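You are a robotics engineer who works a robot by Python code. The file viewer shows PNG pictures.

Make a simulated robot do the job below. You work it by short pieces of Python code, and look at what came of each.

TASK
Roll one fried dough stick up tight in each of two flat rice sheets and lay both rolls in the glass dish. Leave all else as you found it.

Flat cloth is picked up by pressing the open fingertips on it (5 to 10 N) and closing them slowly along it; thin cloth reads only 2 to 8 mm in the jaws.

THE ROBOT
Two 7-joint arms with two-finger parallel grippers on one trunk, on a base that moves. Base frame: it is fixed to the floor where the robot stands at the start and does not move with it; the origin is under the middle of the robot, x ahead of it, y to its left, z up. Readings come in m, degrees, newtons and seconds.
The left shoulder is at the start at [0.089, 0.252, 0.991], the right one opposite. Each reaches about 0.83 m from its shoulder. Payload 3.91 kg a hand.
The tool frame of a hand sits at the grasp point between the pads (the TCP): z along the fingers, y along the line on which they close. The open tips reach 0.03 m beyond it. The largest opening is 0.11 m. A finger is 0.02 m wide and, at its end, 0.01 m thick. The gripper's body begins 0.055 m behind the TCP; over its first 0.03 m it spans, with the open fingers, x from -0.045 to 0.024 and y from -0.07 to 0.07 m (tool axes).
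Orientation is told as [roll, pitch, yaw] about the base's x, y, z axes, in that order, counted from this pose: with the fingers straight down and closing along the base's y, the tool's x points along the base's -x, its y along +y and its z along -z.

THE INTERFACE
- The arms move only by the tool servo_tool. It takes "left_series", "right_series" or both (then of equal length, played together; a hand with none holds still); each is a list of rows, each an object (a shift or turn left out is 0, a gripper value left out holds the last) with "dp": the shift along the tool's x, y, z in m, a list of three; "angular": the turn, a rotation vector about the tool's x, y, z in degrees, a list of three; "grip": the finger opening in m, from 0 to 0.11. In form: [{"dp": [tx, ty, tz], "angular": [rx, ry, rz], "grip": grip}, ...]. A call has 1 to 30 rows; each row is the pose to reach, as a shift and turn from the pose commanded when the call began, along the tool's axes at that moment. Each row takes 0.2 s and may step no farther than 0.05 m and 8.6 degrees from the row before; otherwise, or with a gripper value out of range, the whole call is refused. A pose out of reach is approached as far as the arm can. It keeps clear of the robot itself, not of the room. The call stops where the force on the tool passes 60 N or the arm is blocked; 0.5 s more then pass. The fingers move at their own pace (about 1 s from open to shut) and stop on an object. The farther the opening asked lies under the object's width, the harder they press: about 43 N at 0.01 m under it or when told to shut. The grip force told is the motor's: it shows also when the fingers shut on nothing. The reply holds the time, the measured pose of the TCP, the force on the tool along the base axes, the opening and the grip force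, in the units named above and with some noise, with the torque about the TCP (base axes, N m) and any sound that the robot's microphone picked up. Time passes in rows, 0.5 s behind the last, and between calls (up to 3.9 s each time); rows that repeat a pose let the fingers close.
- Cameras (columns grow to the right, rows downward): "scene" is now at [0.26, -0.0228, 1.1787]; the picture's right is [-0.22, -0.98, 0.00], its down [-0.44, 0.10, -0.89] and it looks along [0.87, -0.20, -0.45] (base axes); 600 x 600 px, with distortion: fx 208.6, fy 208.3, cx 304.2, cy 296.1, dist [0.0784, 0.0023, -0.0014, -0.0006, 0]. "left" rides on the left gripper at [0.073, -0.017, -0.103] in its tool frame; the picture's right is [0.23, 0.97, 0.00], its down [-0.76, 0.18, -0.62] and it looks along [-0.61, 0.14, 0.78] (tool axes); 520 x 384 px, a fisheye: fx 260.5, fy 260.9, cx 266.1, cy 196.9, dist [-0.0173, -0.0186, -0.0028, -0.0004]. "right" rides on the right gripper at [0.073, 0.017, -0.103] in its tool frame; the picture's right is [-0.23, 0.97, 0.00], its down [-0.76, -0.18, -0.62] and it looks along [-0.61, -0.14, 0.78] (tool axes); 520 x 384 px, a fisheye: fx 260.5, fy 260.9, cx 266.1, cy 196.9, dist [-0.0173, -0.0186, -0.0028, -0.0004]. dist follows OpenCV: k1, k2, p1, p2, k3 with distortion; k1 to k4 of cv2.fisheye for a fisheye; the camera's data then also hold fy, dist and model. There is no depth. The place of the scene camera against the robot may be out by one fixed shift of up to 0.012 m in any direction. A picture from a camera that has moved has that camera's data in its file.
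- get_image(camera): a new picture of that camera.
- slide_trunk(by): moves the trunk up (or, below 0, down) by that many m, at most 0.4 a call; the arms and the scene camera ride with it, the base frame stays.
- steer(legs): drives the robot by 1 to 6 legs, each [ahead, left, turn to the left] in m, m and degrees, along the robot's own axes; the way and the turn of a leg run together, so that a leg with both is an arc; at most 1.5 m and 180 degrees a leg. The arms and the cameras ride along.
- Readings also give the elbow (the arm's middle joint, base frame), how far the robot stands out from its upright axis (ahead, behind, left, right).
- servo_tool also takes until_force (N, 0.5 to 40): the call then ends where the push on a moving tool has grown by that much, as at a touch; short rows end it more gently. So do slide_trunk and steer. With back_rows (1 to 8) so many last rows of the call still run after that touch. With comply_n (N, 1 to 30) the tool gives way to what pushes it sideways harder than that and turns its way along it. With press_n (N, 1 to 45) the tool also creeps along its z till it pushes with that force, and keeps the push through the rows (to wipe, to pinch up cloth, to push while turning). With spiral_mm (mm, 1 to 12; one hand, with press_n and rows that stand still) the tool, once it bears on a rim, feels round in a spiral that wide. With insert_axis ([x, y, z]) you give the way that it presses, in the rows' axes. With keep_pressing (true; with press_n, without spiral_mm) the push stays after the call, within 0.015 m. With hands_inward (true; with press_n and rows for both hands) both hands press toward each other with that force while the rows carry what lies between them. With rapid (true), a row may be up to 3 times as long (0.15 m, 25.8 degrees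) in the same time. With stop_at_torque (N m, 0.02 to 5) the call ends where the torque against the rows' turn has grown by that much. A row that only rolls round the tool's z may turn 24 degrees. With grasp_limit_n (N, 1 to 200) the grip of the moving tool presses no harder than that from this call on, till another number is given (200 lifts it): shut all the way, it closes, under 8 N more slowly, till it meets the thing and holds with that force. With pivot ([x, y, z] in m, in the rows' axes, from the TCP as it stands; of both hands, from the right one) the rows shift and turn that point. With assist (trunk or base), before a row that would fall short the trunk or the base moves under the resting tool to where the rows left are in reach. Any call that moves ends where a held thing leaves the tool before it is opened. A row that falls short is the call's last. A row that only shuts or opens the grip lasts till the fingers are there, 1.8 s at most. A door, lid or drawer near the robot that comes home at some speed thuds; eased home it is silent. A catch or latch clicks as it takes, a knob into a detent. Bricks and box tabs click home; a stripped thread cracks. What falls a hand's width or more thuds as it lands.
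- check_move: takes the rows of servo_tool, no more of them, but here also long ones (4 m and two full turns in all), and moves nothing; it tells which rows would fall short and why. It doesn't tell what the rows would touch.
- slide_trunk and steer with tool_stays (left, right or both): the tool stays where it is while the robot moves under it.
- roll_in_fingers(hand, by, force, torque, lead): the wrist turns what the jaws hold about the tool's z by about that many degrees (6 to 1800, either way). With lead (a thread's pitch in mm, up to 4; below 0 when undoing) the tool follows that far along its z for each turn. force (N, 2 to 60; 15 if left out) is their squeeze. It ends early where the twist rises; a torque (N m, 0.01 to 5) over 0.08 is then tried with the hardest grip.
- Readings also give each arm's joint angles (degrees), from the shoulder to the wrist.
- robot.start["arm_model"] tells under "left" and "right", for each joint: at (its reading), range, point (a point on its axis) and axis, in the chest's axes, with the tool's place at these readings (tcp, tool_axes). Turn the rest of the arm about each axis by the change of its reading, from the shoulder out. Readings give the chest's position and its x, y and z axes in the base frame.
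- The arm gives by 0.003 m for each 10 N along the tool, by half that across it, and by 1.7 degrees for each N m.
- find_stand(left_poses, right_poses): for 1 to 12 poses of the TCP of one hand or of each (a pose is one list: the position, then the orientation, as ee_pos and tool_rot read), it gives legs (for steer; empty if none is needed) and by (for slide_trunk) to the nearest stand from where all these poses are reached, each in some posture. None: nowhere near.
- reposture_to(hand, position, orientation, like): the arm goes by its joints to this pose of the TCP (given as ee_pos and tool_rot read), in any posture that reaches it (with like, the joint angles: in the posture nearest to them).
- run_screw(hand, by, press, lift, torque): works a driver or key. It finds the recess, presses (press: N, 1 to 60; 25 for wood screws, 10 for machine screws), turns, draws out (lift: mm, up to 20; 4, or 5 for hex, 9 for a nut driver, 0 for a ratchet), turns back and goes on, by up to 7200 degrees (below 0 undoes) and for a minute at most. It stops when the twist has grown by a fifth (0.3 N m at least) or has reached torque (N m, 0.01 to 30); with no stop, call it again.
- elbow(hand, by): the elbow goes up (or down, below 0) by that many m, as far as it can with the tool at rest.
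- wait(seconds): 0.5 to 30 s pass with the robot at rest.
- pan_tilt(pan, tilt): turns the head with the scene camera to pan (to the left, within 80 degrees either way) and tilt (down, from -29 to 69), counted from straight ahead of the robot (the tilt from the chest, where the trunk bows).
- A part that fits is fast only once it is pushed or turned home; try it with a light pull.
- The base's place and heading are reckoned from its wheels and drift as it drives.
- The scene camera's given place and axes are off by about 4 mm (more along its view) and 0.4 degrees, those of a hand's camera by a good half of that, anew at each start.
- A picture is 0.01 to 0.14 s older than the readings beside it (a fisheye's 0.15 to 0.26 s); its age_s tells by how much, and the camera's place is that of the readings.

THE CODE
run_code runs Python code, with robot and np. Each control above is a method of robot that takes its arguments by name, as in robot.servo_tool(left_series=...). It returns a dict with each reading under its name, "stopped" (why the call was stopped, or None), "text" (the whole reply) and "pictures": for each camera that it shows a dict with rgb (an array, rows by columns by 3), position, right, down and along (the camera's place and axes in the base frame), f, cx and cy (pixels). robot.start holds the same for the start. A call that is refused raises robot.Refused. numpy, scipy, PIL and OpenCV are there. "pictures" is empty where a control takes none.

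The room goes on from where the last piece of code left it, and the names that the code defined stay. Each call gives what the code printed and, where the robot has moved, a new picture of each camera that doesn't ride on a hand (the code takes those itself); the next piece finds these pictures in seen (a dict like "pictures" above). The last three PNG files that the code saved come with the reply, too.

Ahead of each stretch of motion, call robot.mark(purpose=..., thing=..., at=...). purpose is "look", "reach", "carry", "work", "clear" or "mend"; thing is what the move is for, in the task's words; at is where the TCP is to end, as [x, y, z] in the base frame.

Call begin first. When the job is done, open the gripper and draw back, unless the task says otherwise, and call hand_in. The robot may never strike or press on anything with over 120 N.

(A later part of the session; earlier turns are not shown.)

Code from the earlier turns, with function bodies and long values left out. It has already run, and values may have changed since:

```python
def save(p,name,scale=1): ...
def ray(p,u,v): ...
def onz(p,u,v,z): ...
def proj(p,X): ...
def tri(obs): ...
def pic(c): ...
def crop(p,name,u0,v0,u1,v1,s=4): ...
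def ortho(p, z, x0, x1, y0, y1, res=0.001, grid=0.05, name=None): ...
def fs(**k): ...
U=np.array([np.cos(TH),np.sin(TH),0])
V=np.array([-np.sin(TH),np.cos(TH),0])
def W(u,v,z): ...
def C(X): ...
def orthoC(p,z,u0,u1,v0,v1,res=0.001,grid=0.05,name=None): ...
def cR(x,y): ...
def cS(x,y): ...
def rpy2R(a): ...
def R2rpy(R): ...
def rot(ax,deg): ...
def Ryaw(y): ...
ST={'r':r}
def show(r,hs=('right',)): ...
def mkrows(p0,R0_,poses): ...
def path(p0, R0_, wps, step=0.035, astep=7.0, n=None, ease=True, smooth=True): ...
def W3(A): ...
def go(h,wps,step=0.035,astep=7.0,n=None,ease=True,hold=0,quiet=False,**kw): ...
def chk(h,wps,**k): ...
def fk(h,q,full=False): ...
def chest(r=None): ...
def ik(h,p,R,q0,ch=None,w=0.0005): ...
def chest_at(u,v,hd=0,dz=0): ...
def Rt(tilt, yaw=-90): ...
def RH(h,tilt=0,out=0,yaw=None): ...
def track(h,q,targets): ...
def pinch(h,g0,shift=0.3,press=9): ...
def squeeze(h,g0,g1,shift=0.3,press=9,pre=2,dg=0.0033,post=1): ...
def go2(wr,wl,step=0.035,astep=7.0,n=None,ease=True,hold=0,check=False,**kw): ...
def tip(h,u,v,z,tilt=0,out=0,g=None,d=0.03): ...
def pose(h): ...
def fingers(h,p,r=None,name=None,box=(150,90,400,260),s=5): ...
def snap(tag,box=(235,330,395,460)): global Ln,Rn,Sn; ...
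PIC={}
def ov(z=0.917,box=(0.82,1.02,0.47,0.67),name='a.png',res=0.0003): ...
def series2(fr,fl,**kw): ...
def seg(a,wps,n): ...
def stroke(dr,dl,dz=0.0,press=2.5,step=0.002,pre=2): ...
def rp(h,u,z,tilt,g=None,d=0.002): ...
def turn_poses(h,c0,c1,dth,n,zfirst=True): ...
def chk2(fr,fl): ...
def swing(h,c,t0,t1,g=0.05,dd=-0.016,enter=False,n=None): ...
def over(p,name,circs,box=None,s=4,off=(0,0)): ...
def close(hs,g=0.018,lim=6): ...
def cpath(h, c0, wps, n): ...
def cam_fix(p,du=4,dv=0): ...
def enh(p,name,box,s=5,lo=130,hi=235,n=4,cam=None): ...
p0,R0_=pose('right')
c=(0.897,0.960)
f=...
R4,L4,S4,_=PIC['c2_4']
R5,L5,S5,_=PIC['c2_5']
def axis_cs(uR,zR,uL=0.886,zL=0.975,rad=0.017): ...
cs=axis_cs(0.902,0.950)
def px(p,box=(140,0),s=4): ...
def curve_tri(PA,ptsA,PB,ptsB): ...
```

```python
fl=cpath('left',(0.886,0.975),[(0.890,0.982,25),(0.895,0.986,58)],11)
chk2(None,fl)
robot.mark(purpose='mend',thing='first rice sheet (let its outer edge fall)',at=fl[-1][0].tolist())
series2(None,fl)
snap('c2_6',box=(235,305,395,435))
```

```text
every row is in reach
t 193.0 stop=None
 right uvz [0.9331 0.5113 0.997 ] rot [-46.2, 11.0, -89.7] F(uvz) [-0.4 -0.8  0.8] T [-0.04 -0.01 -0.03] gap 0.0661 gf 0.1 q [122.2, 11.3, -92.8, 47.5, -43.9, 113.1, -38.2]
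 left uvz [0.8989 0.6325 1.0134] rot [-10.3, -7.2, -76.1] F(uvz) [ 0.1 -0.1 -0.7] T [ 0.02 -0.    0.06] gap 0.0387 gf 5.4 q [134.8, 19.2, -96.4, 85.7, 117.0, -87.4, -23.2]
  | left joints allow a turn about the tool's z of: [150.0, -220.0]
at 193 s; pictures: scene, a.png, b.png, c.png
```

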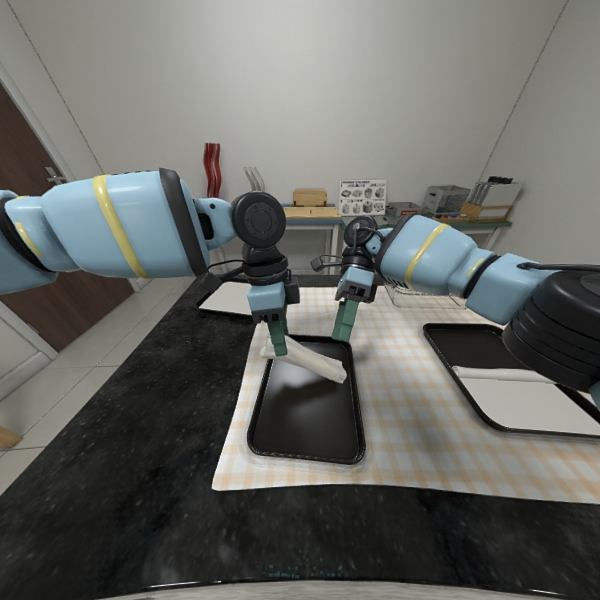

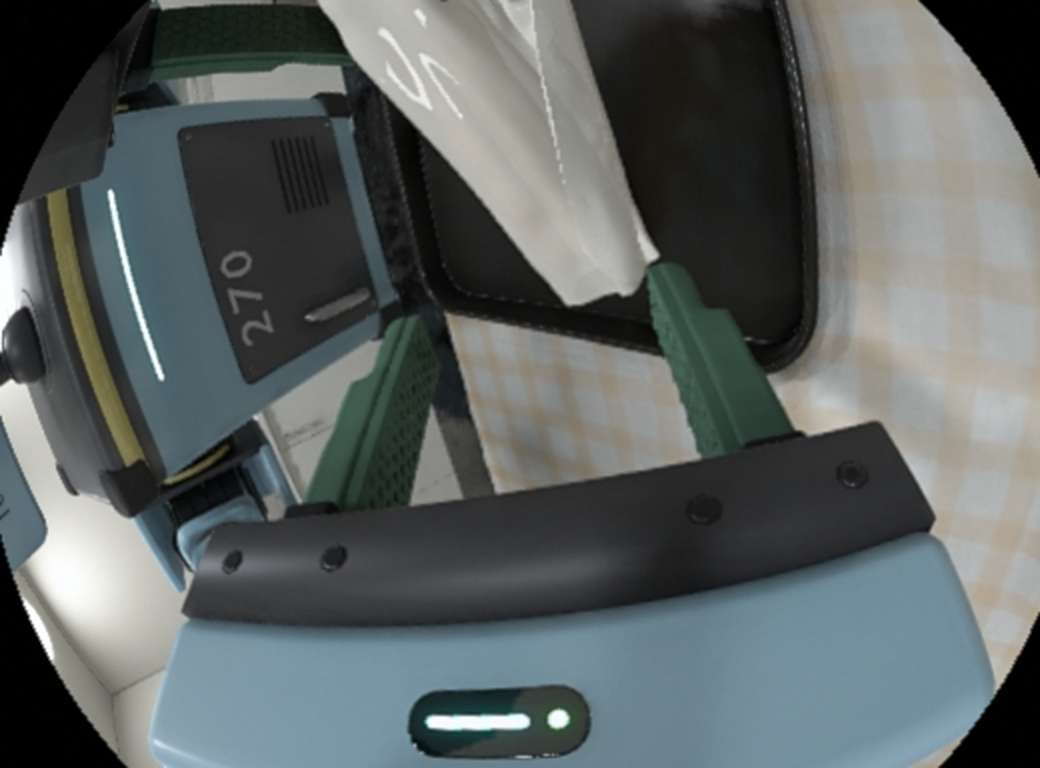

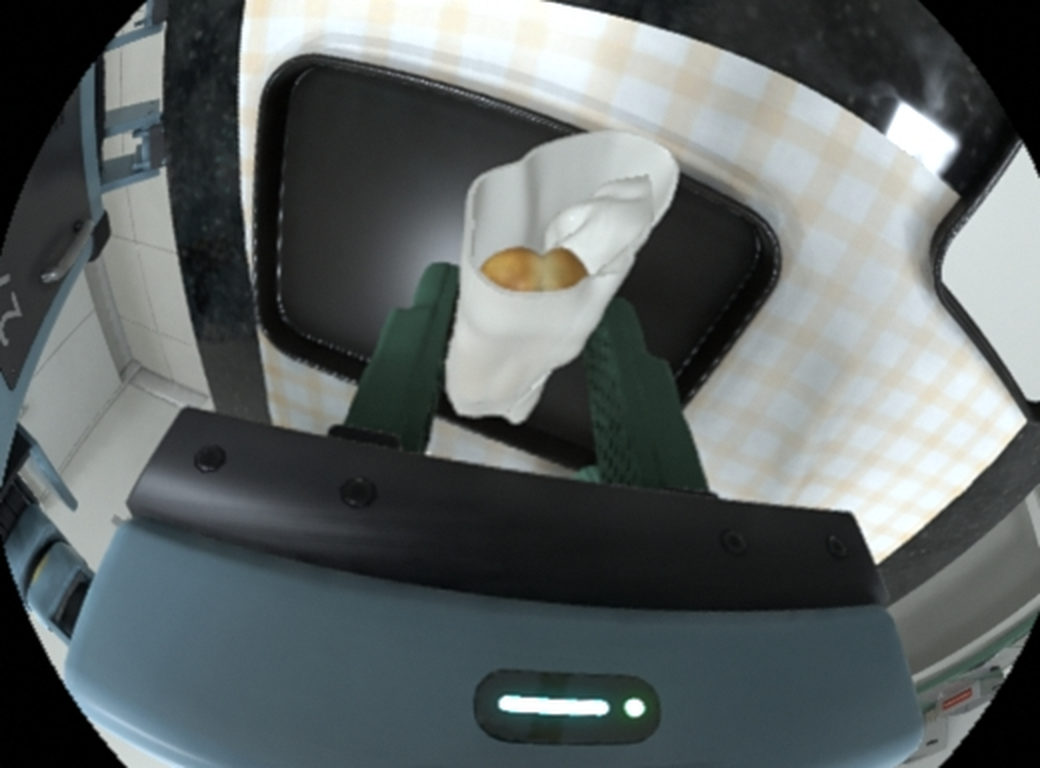

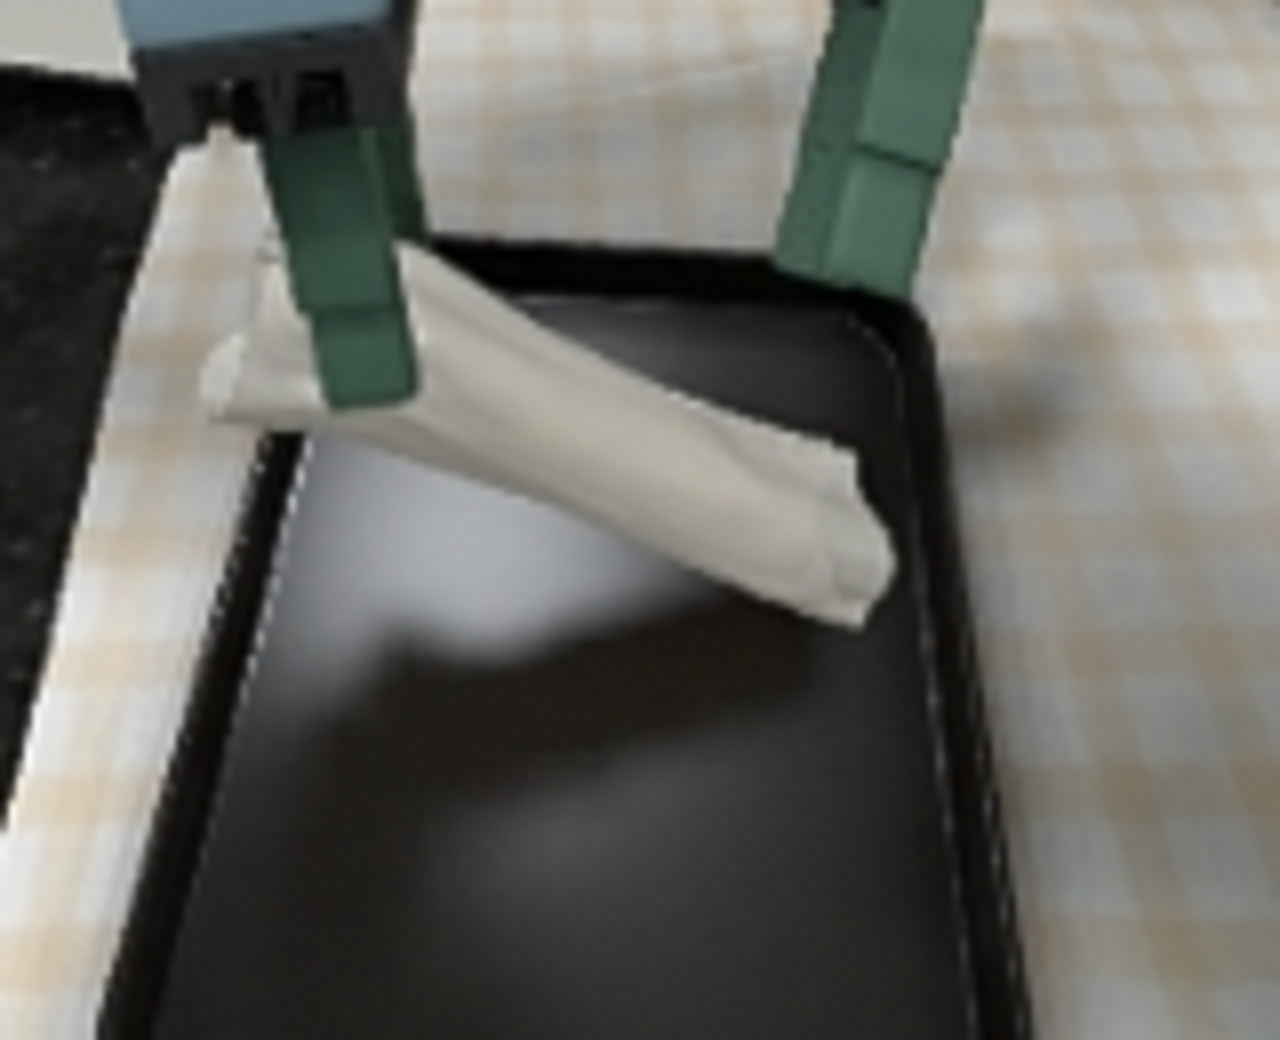

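```python
enh(Rn,'a.png',(150,0,350,170),6,120,235,cam='right')
enh(Ln,'b.png',(205,55,355,225),7,140,240,cam='left')
enh(Sn,'c.png',(255,325,355,390),12,110,225,cam='scene')
```

```text
at 193 s; pictures: a.png, b.png, c.png
```

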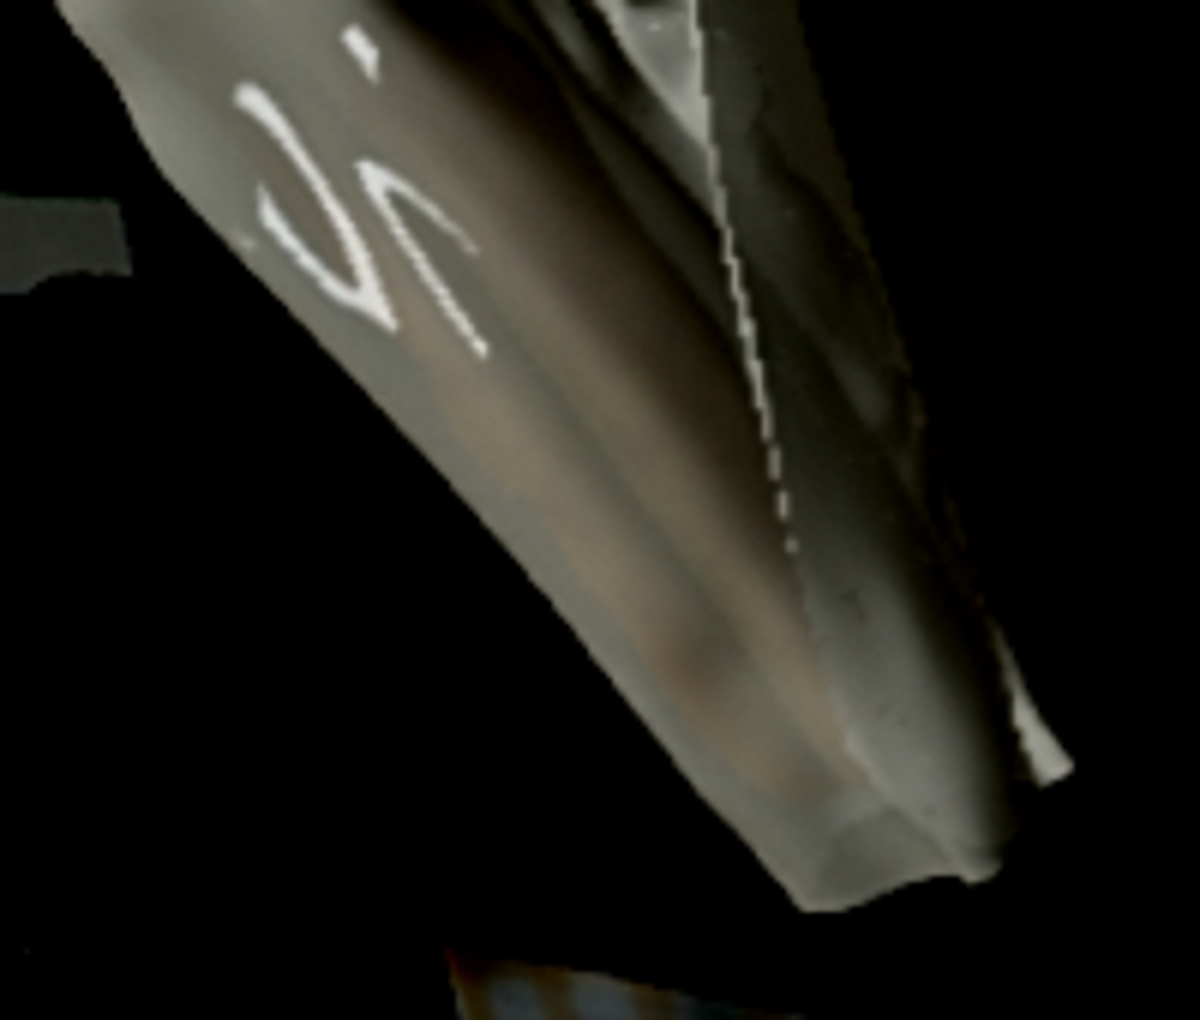

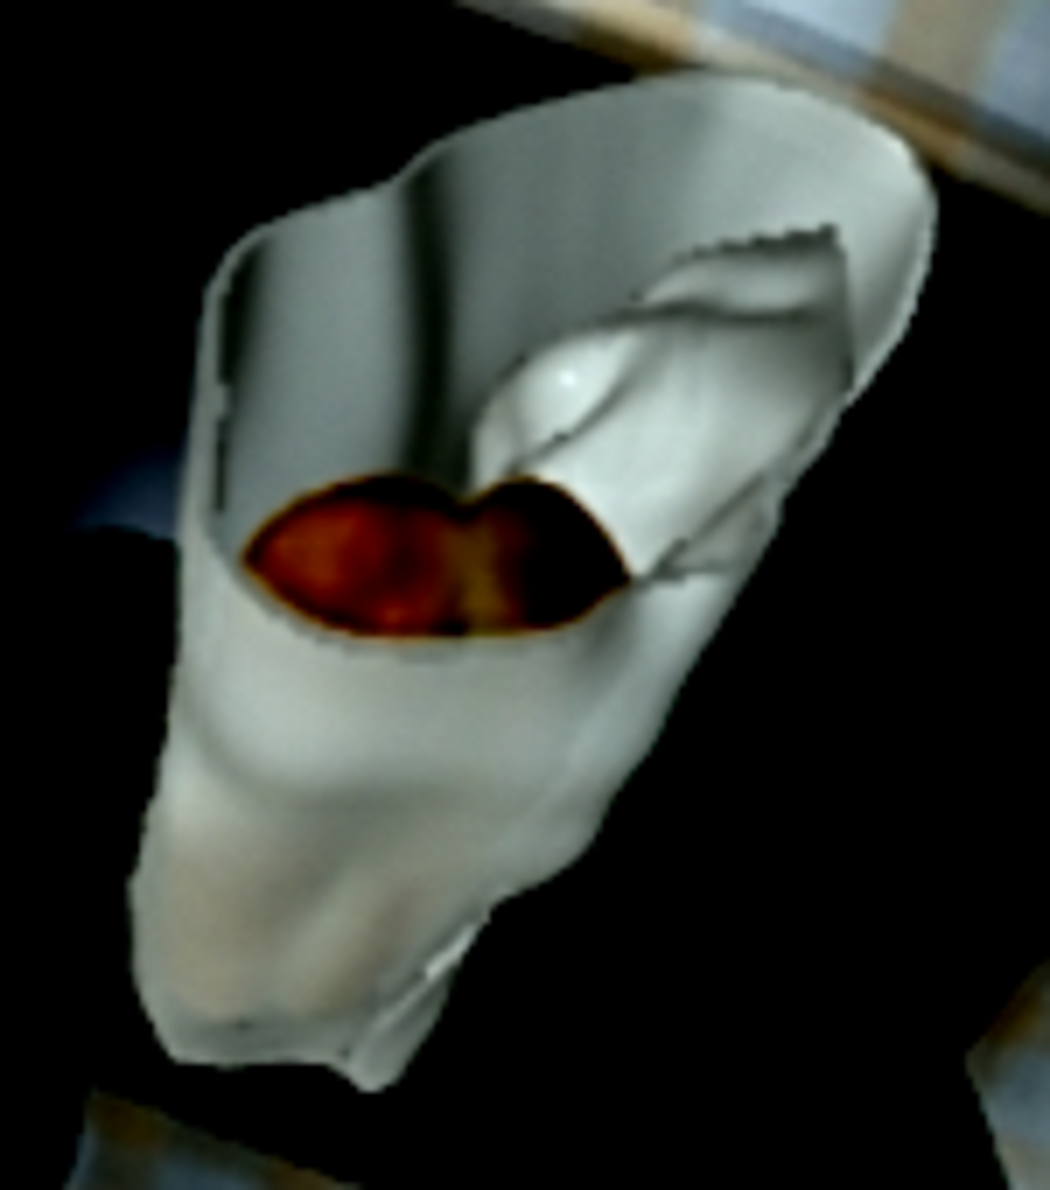

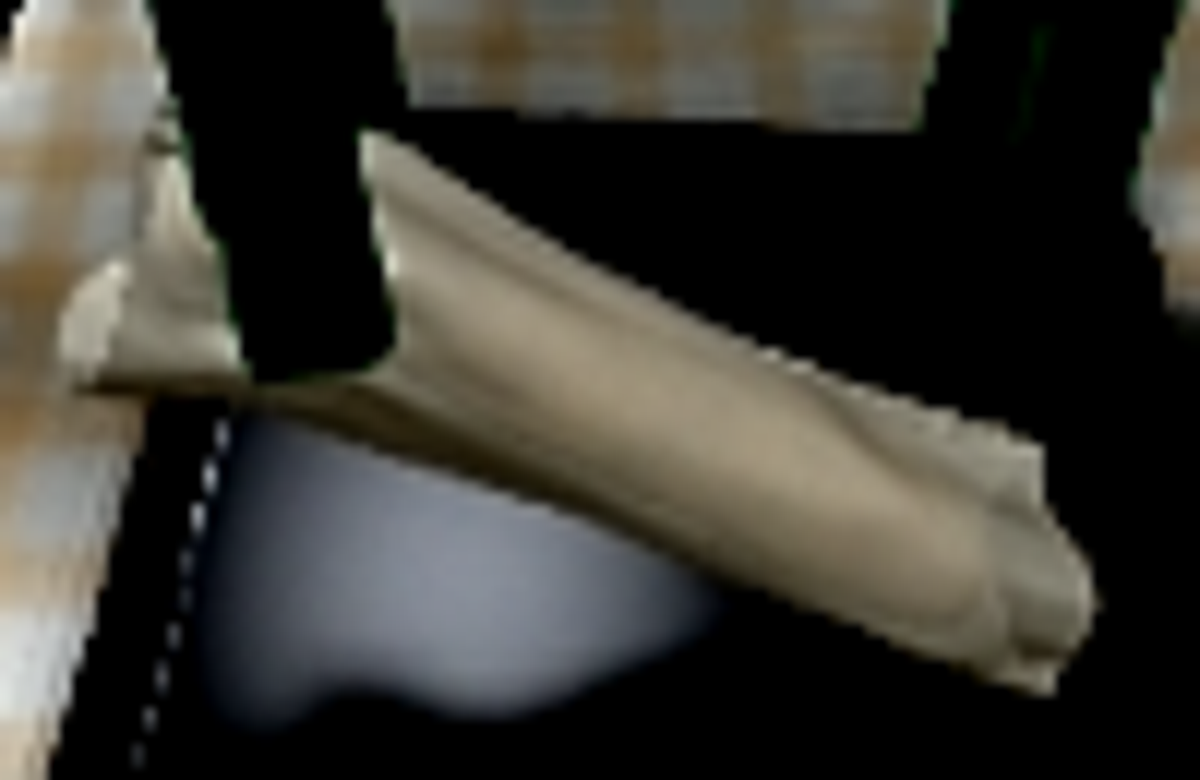

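```python
R6,L6,S6,_=PIC['c2_6']
# stick's right end seen by right camera and scene
X,e=tri([(R6,150+790/6,800/6),(S6,255+990/12,325+580/12)]);print(C(X),e)
X,e=tri([(R6,150+810/6,910/6),(S6,255+1050/12,325+692/12)]);print('rear corner',C(X),e)
X,e=tri([(R6,150+1060/6,770/6),(S6,255+1040/12,325+450/12)]);print('front corner',C(X),e)
X,e=tri([(R6,150+985/6,875/6),(S6,255+1040/12,325+450/12)]);print('front corner2',C(X),e)
cs=axis_cs(0.885,0.932,0.894,0.986)
over(R6,'a.png',cs,box=(140,0,400,230));over(L6,'b.png',cs,box=(160,40,420,250),off=(-4,0));over(S6,'c.png',cs,box=(255,320,365,395),s=10)
```

```text
[0.8728 0.5228 0.923 ] [3.515676593156754, 1.477718014984764]
rear corner [0.8613 0.5088 0.9123] [9.012623922094432, 4.130559347564522]
front corner [0.9076 0.515  0.9093] [5.677318160210615, 2.065015436487764]
front corner2 [0.9013 0.5104 0.9191] [2.8686803668882086, 1.0496637095525072]
at 193 s; pictures: a.png, b.png, c.png
```

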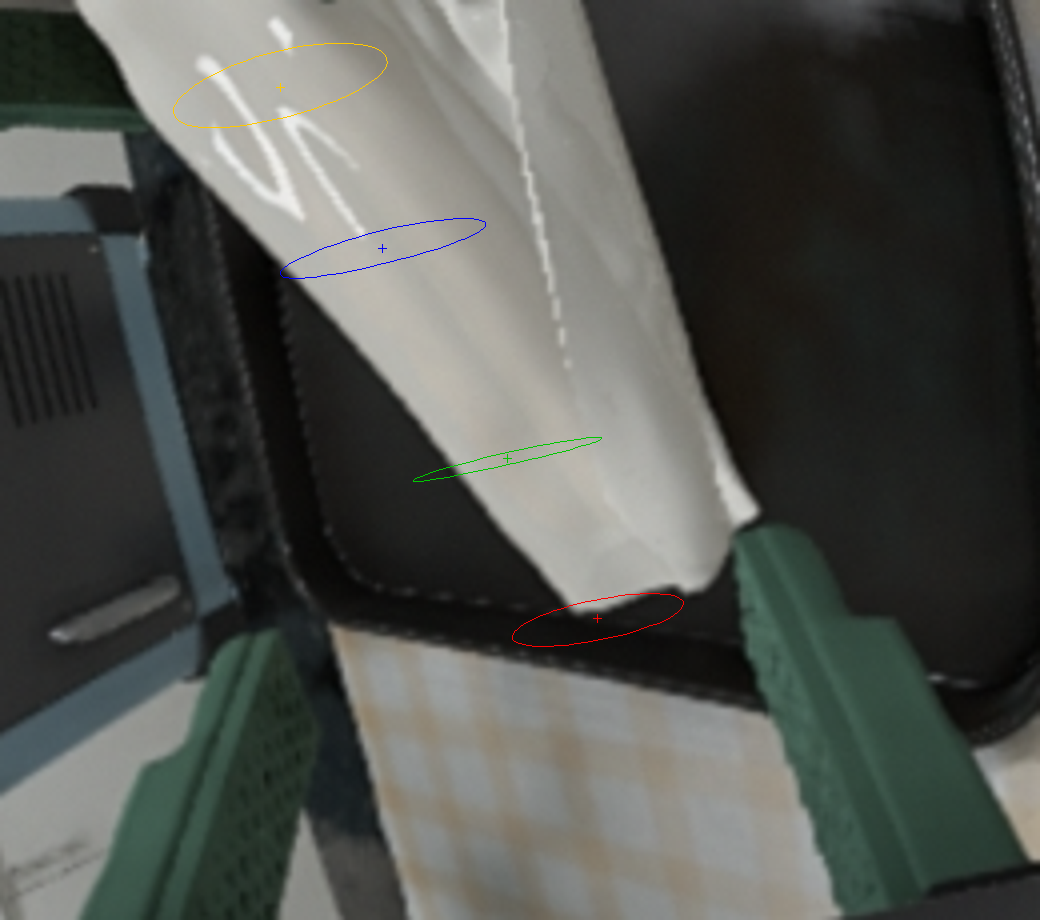

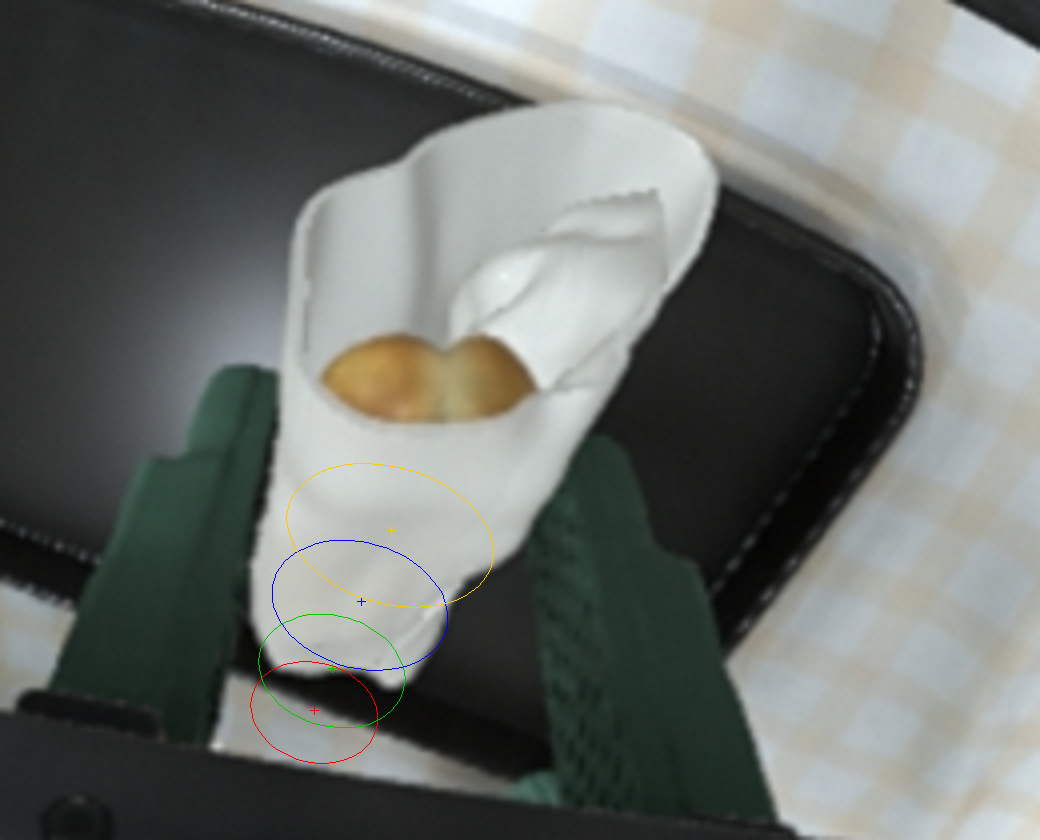

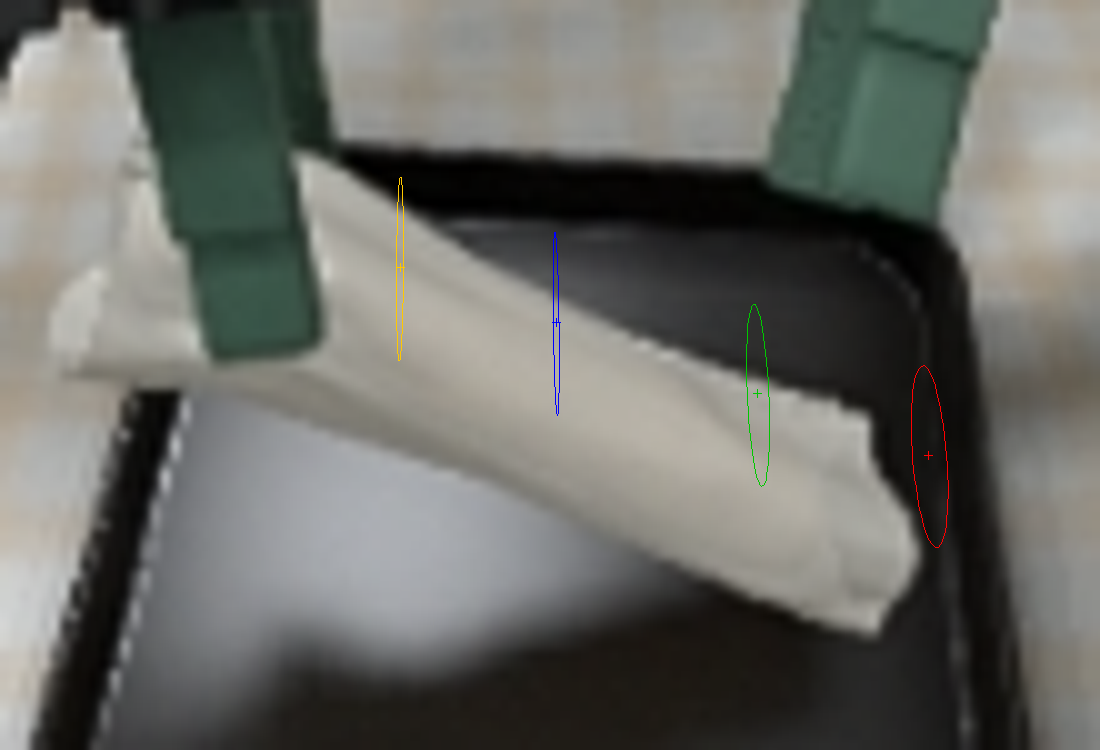

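```python
def Rst(a,t):
    a=np.array(a,float);a/=np.linalg.norm(a);f=U-(U@a)*a;f/=np.linalg.norm(f);n=np.cross(f,a)
    z=-(n*np.cos(np.radians(t))+f*np.sin(np.radians(t)));x=a;y=np.cross(z,x);return np.stack([x,y,z],1)
print(np.round(Rst(V,20)-RH('right',20,0,-90),3))
a=W(0.894,0.627,0.988)-W(0.880,0.523,0.923);R=Rst(a,40)
E0=W(0.918,0.598,0.952)
tgt=(E0-R[:,2]*(0.03+0.032),R,0.03);print(C(tgt[0]))
p0,R0_=pose('right')
f=path(p0,R0_,[tgt],n=7)
chk2(f,None)
cam=tgt[0]+R@np.array([0.073,0.017,-0.103]);print(C(cam))
pl,Rl=pose('left');print(np.round(Rl.T@(cam-pl),3))
```

```text
[[ 0.  0.  0.]
 [ 0. -0. -0.]
 [-0.  0. -0.]]
[0.9576 0.569  0.9899]
every row is in reach
[1.0446 0.5869 1.0812]
[-0.058  0.131 -0.086]
at 193 s; pictures: scene
```

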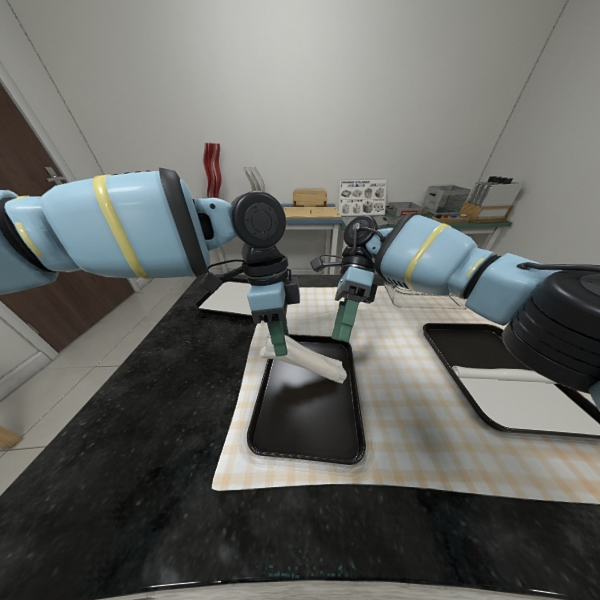

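```python
robot.mark(purpose='mend',thing='outer edge of the first rice sheet',at=tgt[0].tolist())
series2(f,None)
snap('c2_7',box=(235,305,395,435))
enh(Rn,'c.png',(150,0,370,230),5,120,235,cam='right')
```

```text
t 195.5 stop=None
 right uvz [0.9572 0.5701 0.9908] rot [-44.1, 32.1, -85.0] F(uvz) [ 0.5  0.2 -0.1] T [ 0.03 -0.03 -0.02] gap 0.0357 gf 0.1 q [118.2, 2.1, -86.3, 31.9, -43.6, 110.0, -56.9]
 left uvz [0.8985 0.6326 1.0137] rot [-10.2, -7.1, -76.1] F(uvz) [-0.2 -0.2  0.2] T [-0.03 -0.   -0.02] gap 0.0387 gf 5.3 q [134.9, 19.3, -96.4, 85.8, 116.9, -87.3, -23.1]
  | right joints allow a turn about the tool's z of: [240.0, -120.0]
at 195 s; pictures: scene, a.png, b.png, c.png
```

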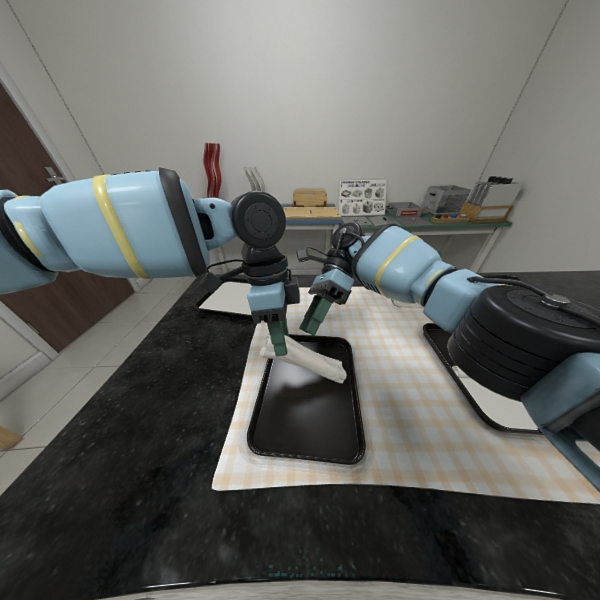

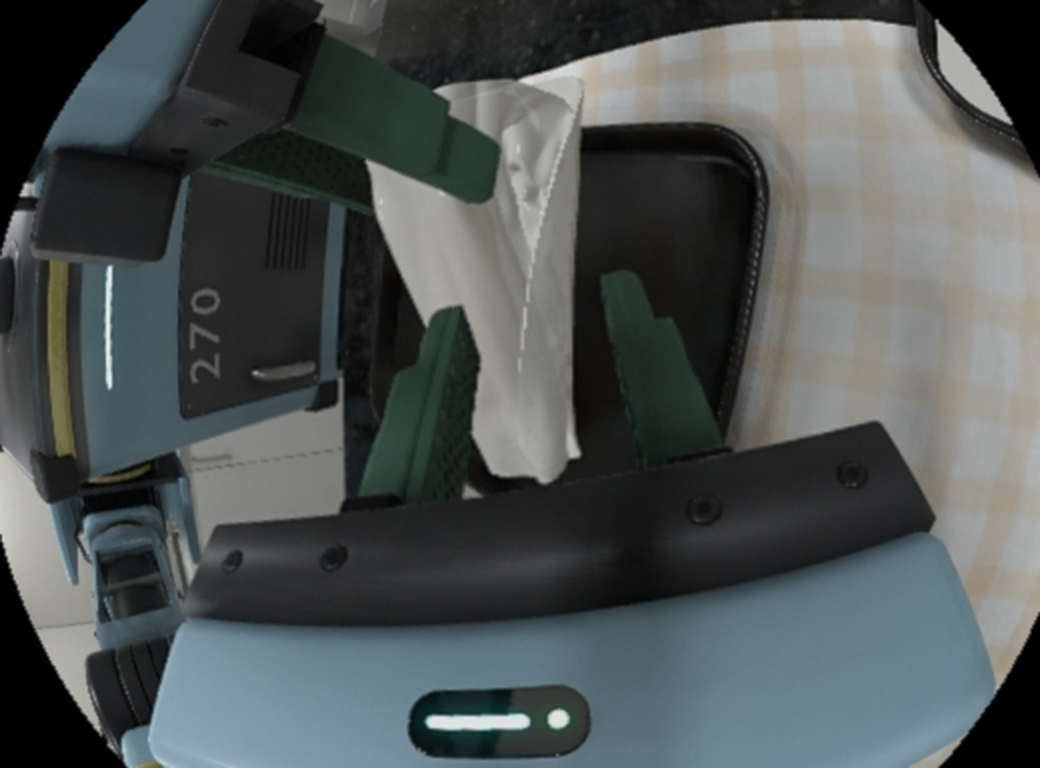

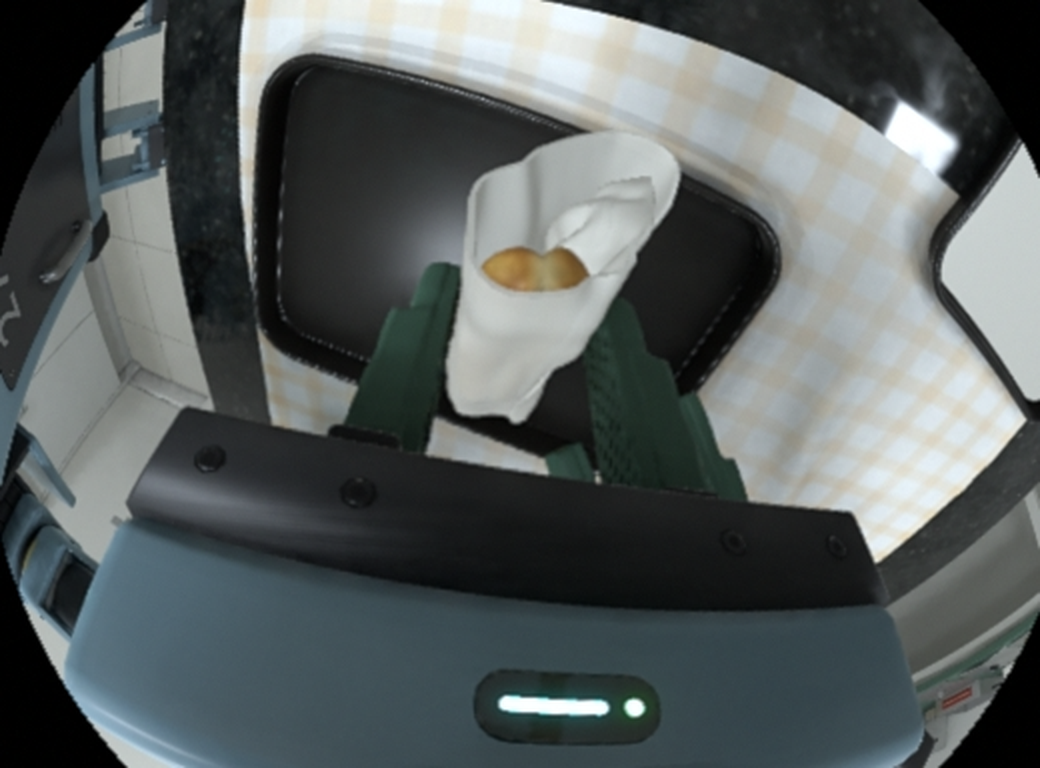

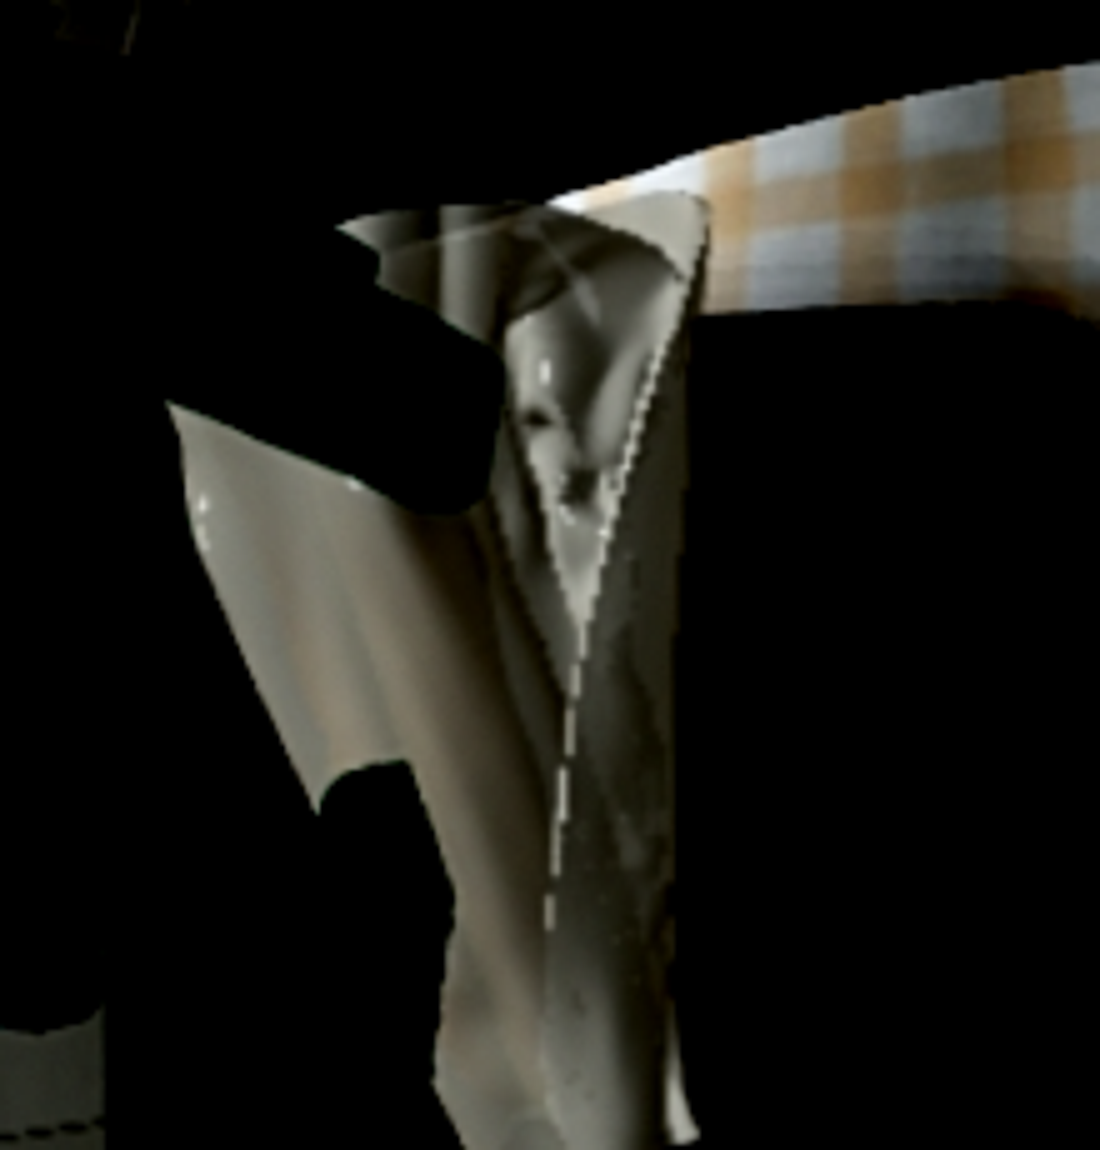

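```python
R7,L7,S7,_=PIC['c2_7']
def q(p,b,s,off=0): return (p[0]/s+b[0]-0.5+off,p[1]/s+b[1]-0.5)
eR=[q(p,(150,0),5) for p in [(707,205),(690,285),(650,385),(620,480),(590,600),(572,700),(560,820),(550,920)]]
eL=[q(p,(205,55),7,4) for p in [(900,135),(935,200),(915,310),(850,402),(790,490),(740,570),(690,650),(640,750),(590,840),(490,910),(440,970)]]
print('right vs left');E=curve_tri(R7,eR,L7,eL)
e6=[px(p) for p in [(500,0),(512,90),(525,170),(540,240),(555,300),(570,370),(590,450)]]
print('R6 vs R7');E2=curve_tri(R6,e6,R7,eR)
print('flap corner',[ (C(x[0]),x[1]) for x in [tri([(R7,*q((685,280),(150,0),5)),(L7,*q((832,230),(205,55),7,4))])]])
p0,R0_=pose('right')
for x in E: print(np.round(R0_.T@(x-p0),4))
print('axis');
for v,u,z in [(0.627,0.894,0.988),(0.60,0.890,0.971),(0.58,0.887,0.959),(0.56,0.884,0.946)]: print(np.round(R0_.T@(W(u,v,z)-p0),4))
pl,Rl=pose('left');print('left front tip corners',[np.round(R0_.T@(pl+Rl@np.array([sx*0.01,0.0194+sy*0.01,0.03])-p0),4) for sx in (-1,1) for sy in (0,1)], C(Rl[:,1]))
```

```text
right vs left
[0.9248 0.6696 0.942 ] 0.0
[0.9248 0.6551 0.9444] 0.0002
[0.921  0.6387 0.9473] 0.0001
[0.9184 0.6242 0.949 ] 0.0002
[0.9165 0.6063 0.9513] 0.0
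[0.9141 0.5919 0.9509] 0.0003
[0.908  0.5743 0.9452] 0.0001
[0.9048 0.5592 0.9416] 0.0017
R6 vs R7
[0.9482 0.598  0.9841] 0.0
[0.9787 0.5729 1.0167] 0.0005
[0.966  0.5705 1.0044] 0.001
[0.9492 0.5673 0.9877] 0.0012
[0.9262 0.5629 0.9648] 0.0012
[0.8763 0.5533 0.9151] 0.0016
[1.2575 0.5748 1.2966] 0.0003
flap corner [(array([0.9165, 0.662 , 0.9348]), [1.8319191134999955, 2.145414670543207])]
[0.0543 0.0318 0.0969]
[0.0434 0.0263 0.0886]
[0.0307 0.0172 0.0817]
[0.0192 0.0102 0.0756]
[0.0051 0.0025 0.0671]
[-0.0074 -0.0032  0.0621]
[-0.0259 -0.0093  0.0613]
[-0.0409 -0.0138  0.0585]
axis
[ 0.0396 -0.0305  0.0688]
[ 0.0075 -0.031   0.0692]
[-0.016  -0.0318  0.0691]
[-0.0401 -0.0319  0.0696]
left front tip corners [array([ 0.0318, -0.0152,  0.0566]), array([ 0.032 , -0.0067,  0.0514]), array([ 0.0471, -0.0087,  0.0677]), array([ 0.0473, -0.0002,  0.0625])] [ 0.9844  0.0073 -0.1757]
at 195 s; pictures: none, as the robot has not moved
```

```python
p0,R0_=pose('right')
T=lambda x,y,z,g:(p0+R0_@np.array([x,y,z]),R0_,g)
f=path(p0,R0_,[T(0.014,0.0165,0.022,0.036),T(0.016,0.017,0.054,0.036)],n=7)
chk2(f,None)
robot.mark(purpose='mend',thing='outer edge of the first rice sheet',at=f[-1][0].tolist())
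series2(f,None)
snap('c2_8',box=(235,305,395,435))
enh(Rn,'c.png',(170,20,370,230),5,60,235,cam='right')
```

```text
every row is in reach
t 197.4 stop=None
 right uvz [0.9376 0.6138 0.9542] rot [-43.9, 32.1, -85.3] F(uvz) [ 5.9 -1.7 -2.4] T [-0.02 -0.01 -0.04] gap 0.0349 gf 0.0 q [114.6, 0.8, -86.5, 38.0, -44.7, 102.5, -54.0]
 left uvz [0.8974 0.632  1.0127] rot [-10.8, -7.1, -76.3] F(uvz) [-5.8  0.   0.8] T [-0.01  0.23 -0.07] gap 0.039 gf 6.2 q [134.8, 19.2, -96.3, 85.7, 117.3, -87.7, -23.2]
  | right joints allow a turn about the tool's z of: [240.0, -120.0]
at 197 s; pictures: scene, a.png, b.png, c.png
```

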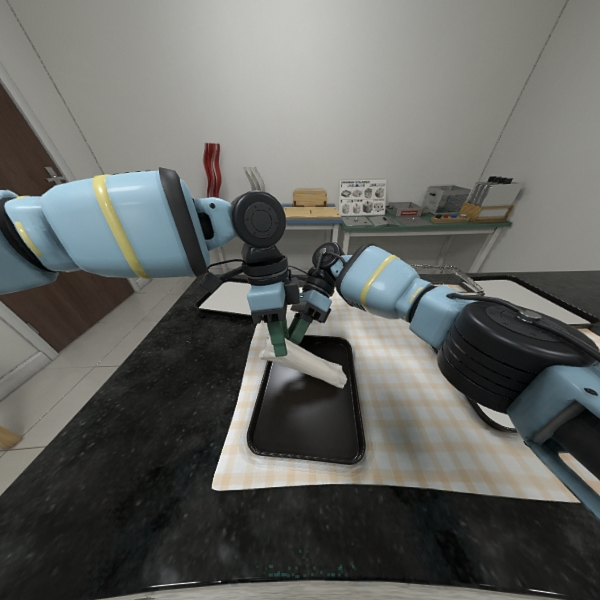

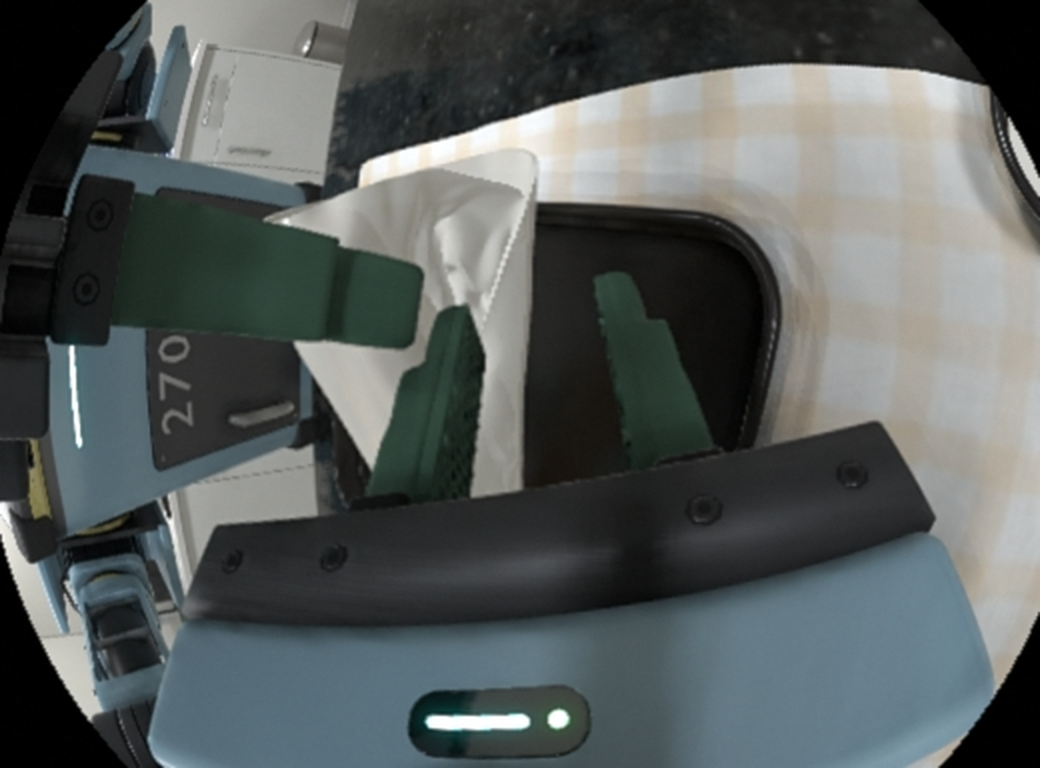

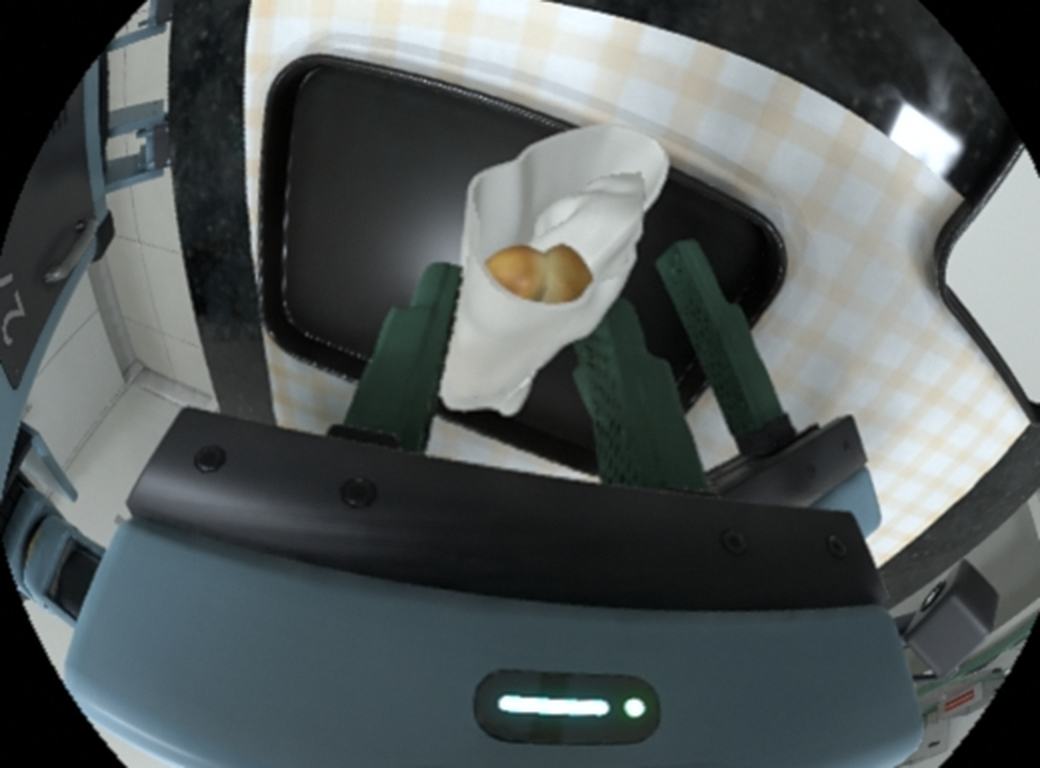

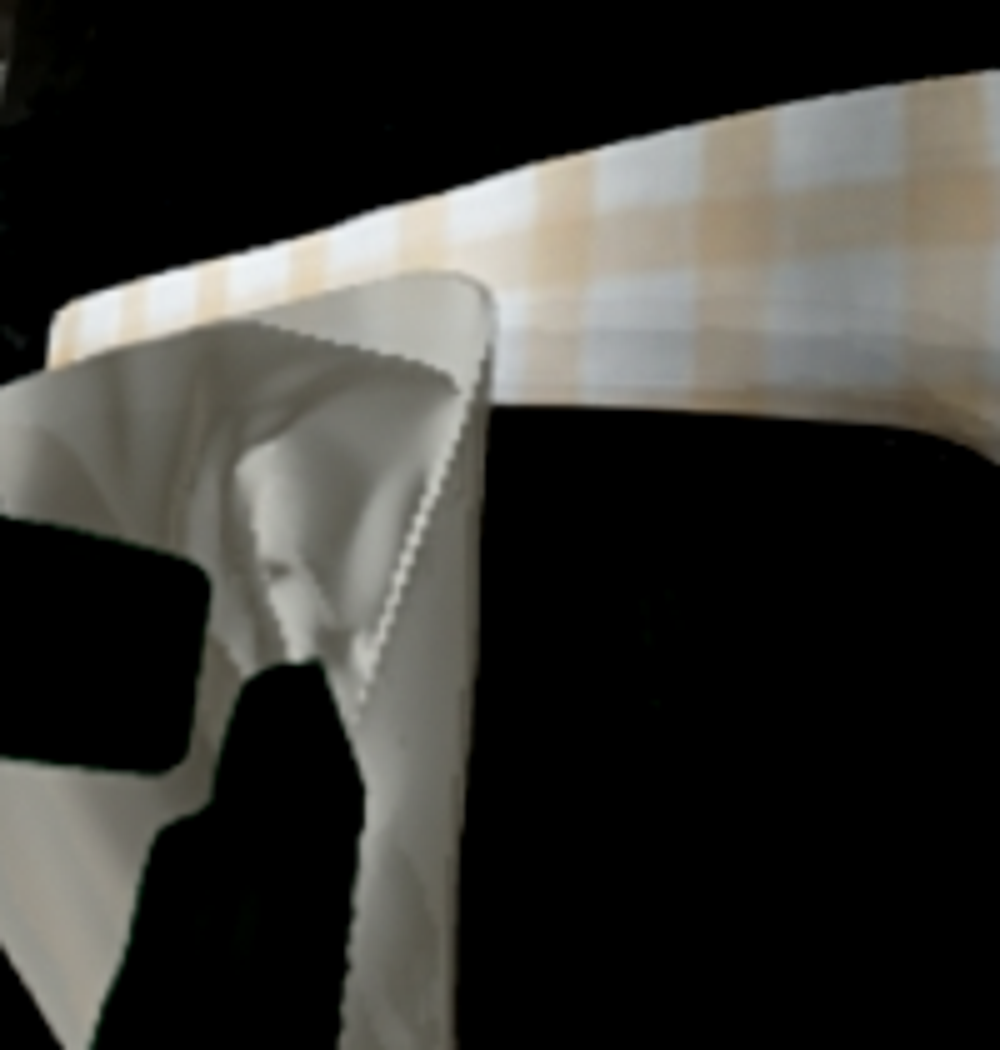

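```python
R8,L8,S8,_=PIC['c2_8']
enh(Ln,'b.png',(205,55,385,225),6,40,240,cam='left')
enh(Rn,'a.png',(200,110,290,260),8,20,235,cam='right')
r=ST['r'];p0=np.array(r['right_ee_pos']);R0_=rpy2R(r['right_tool_rot'])
eR=[q(p,(170,20),5) for p in [(495,315),(470,400),(430,510),(400,590),(375,660),(355,720)]]
for e in eR:
    o,d=ray(R8,*e);o=R0_.T@(o-p0);d=R0_.T@d
    print([np.round(o+d*(z-o[2])/d[2],4).tolist() for z in (0.025,0.032,0.04,0.05)])
```

```text
[[0.0412, 0.0127, 0.025], [0.0396, 0.0124, 0.032], [0.0378, 0.0121, 0.04], [0.0354, 0.0116, 0.05]]
[[0.0329, 0.0082, 0.025], [0.0308, 0.0077, 0.032], [0.0284, 0.007, 0.04], [0.0255, 0.0062, 0.05]]
[[0.0219, 0.0013, 0.025], [0.0192, 0.0003, 0.032], [0.0161, -0.0007, 0.04], [0.0123, -0.0021, 0.05]]
[[0.0134, -0.0042, 0.025], [0.0103, -0.0055, 0.032], [0.0067, -0.0069, 0.04], [0.0022, -0.0086, 0.05]]
[[0.0056, -0.0092, 0.025], [0.0021, -0.0107, 0.032], [-0.002, -0.0125, 0.04], [-0.0071, -0.0146, 0.05]]
[[-0.0015, -0.0136, 0.025], [-0.0054, -0.0154, 0.032], [-0.0099, -0.0174, 0.04], [-0.0156, -0.0199, 0.05]]
at 197 s; pictures: b.png, a.png
```

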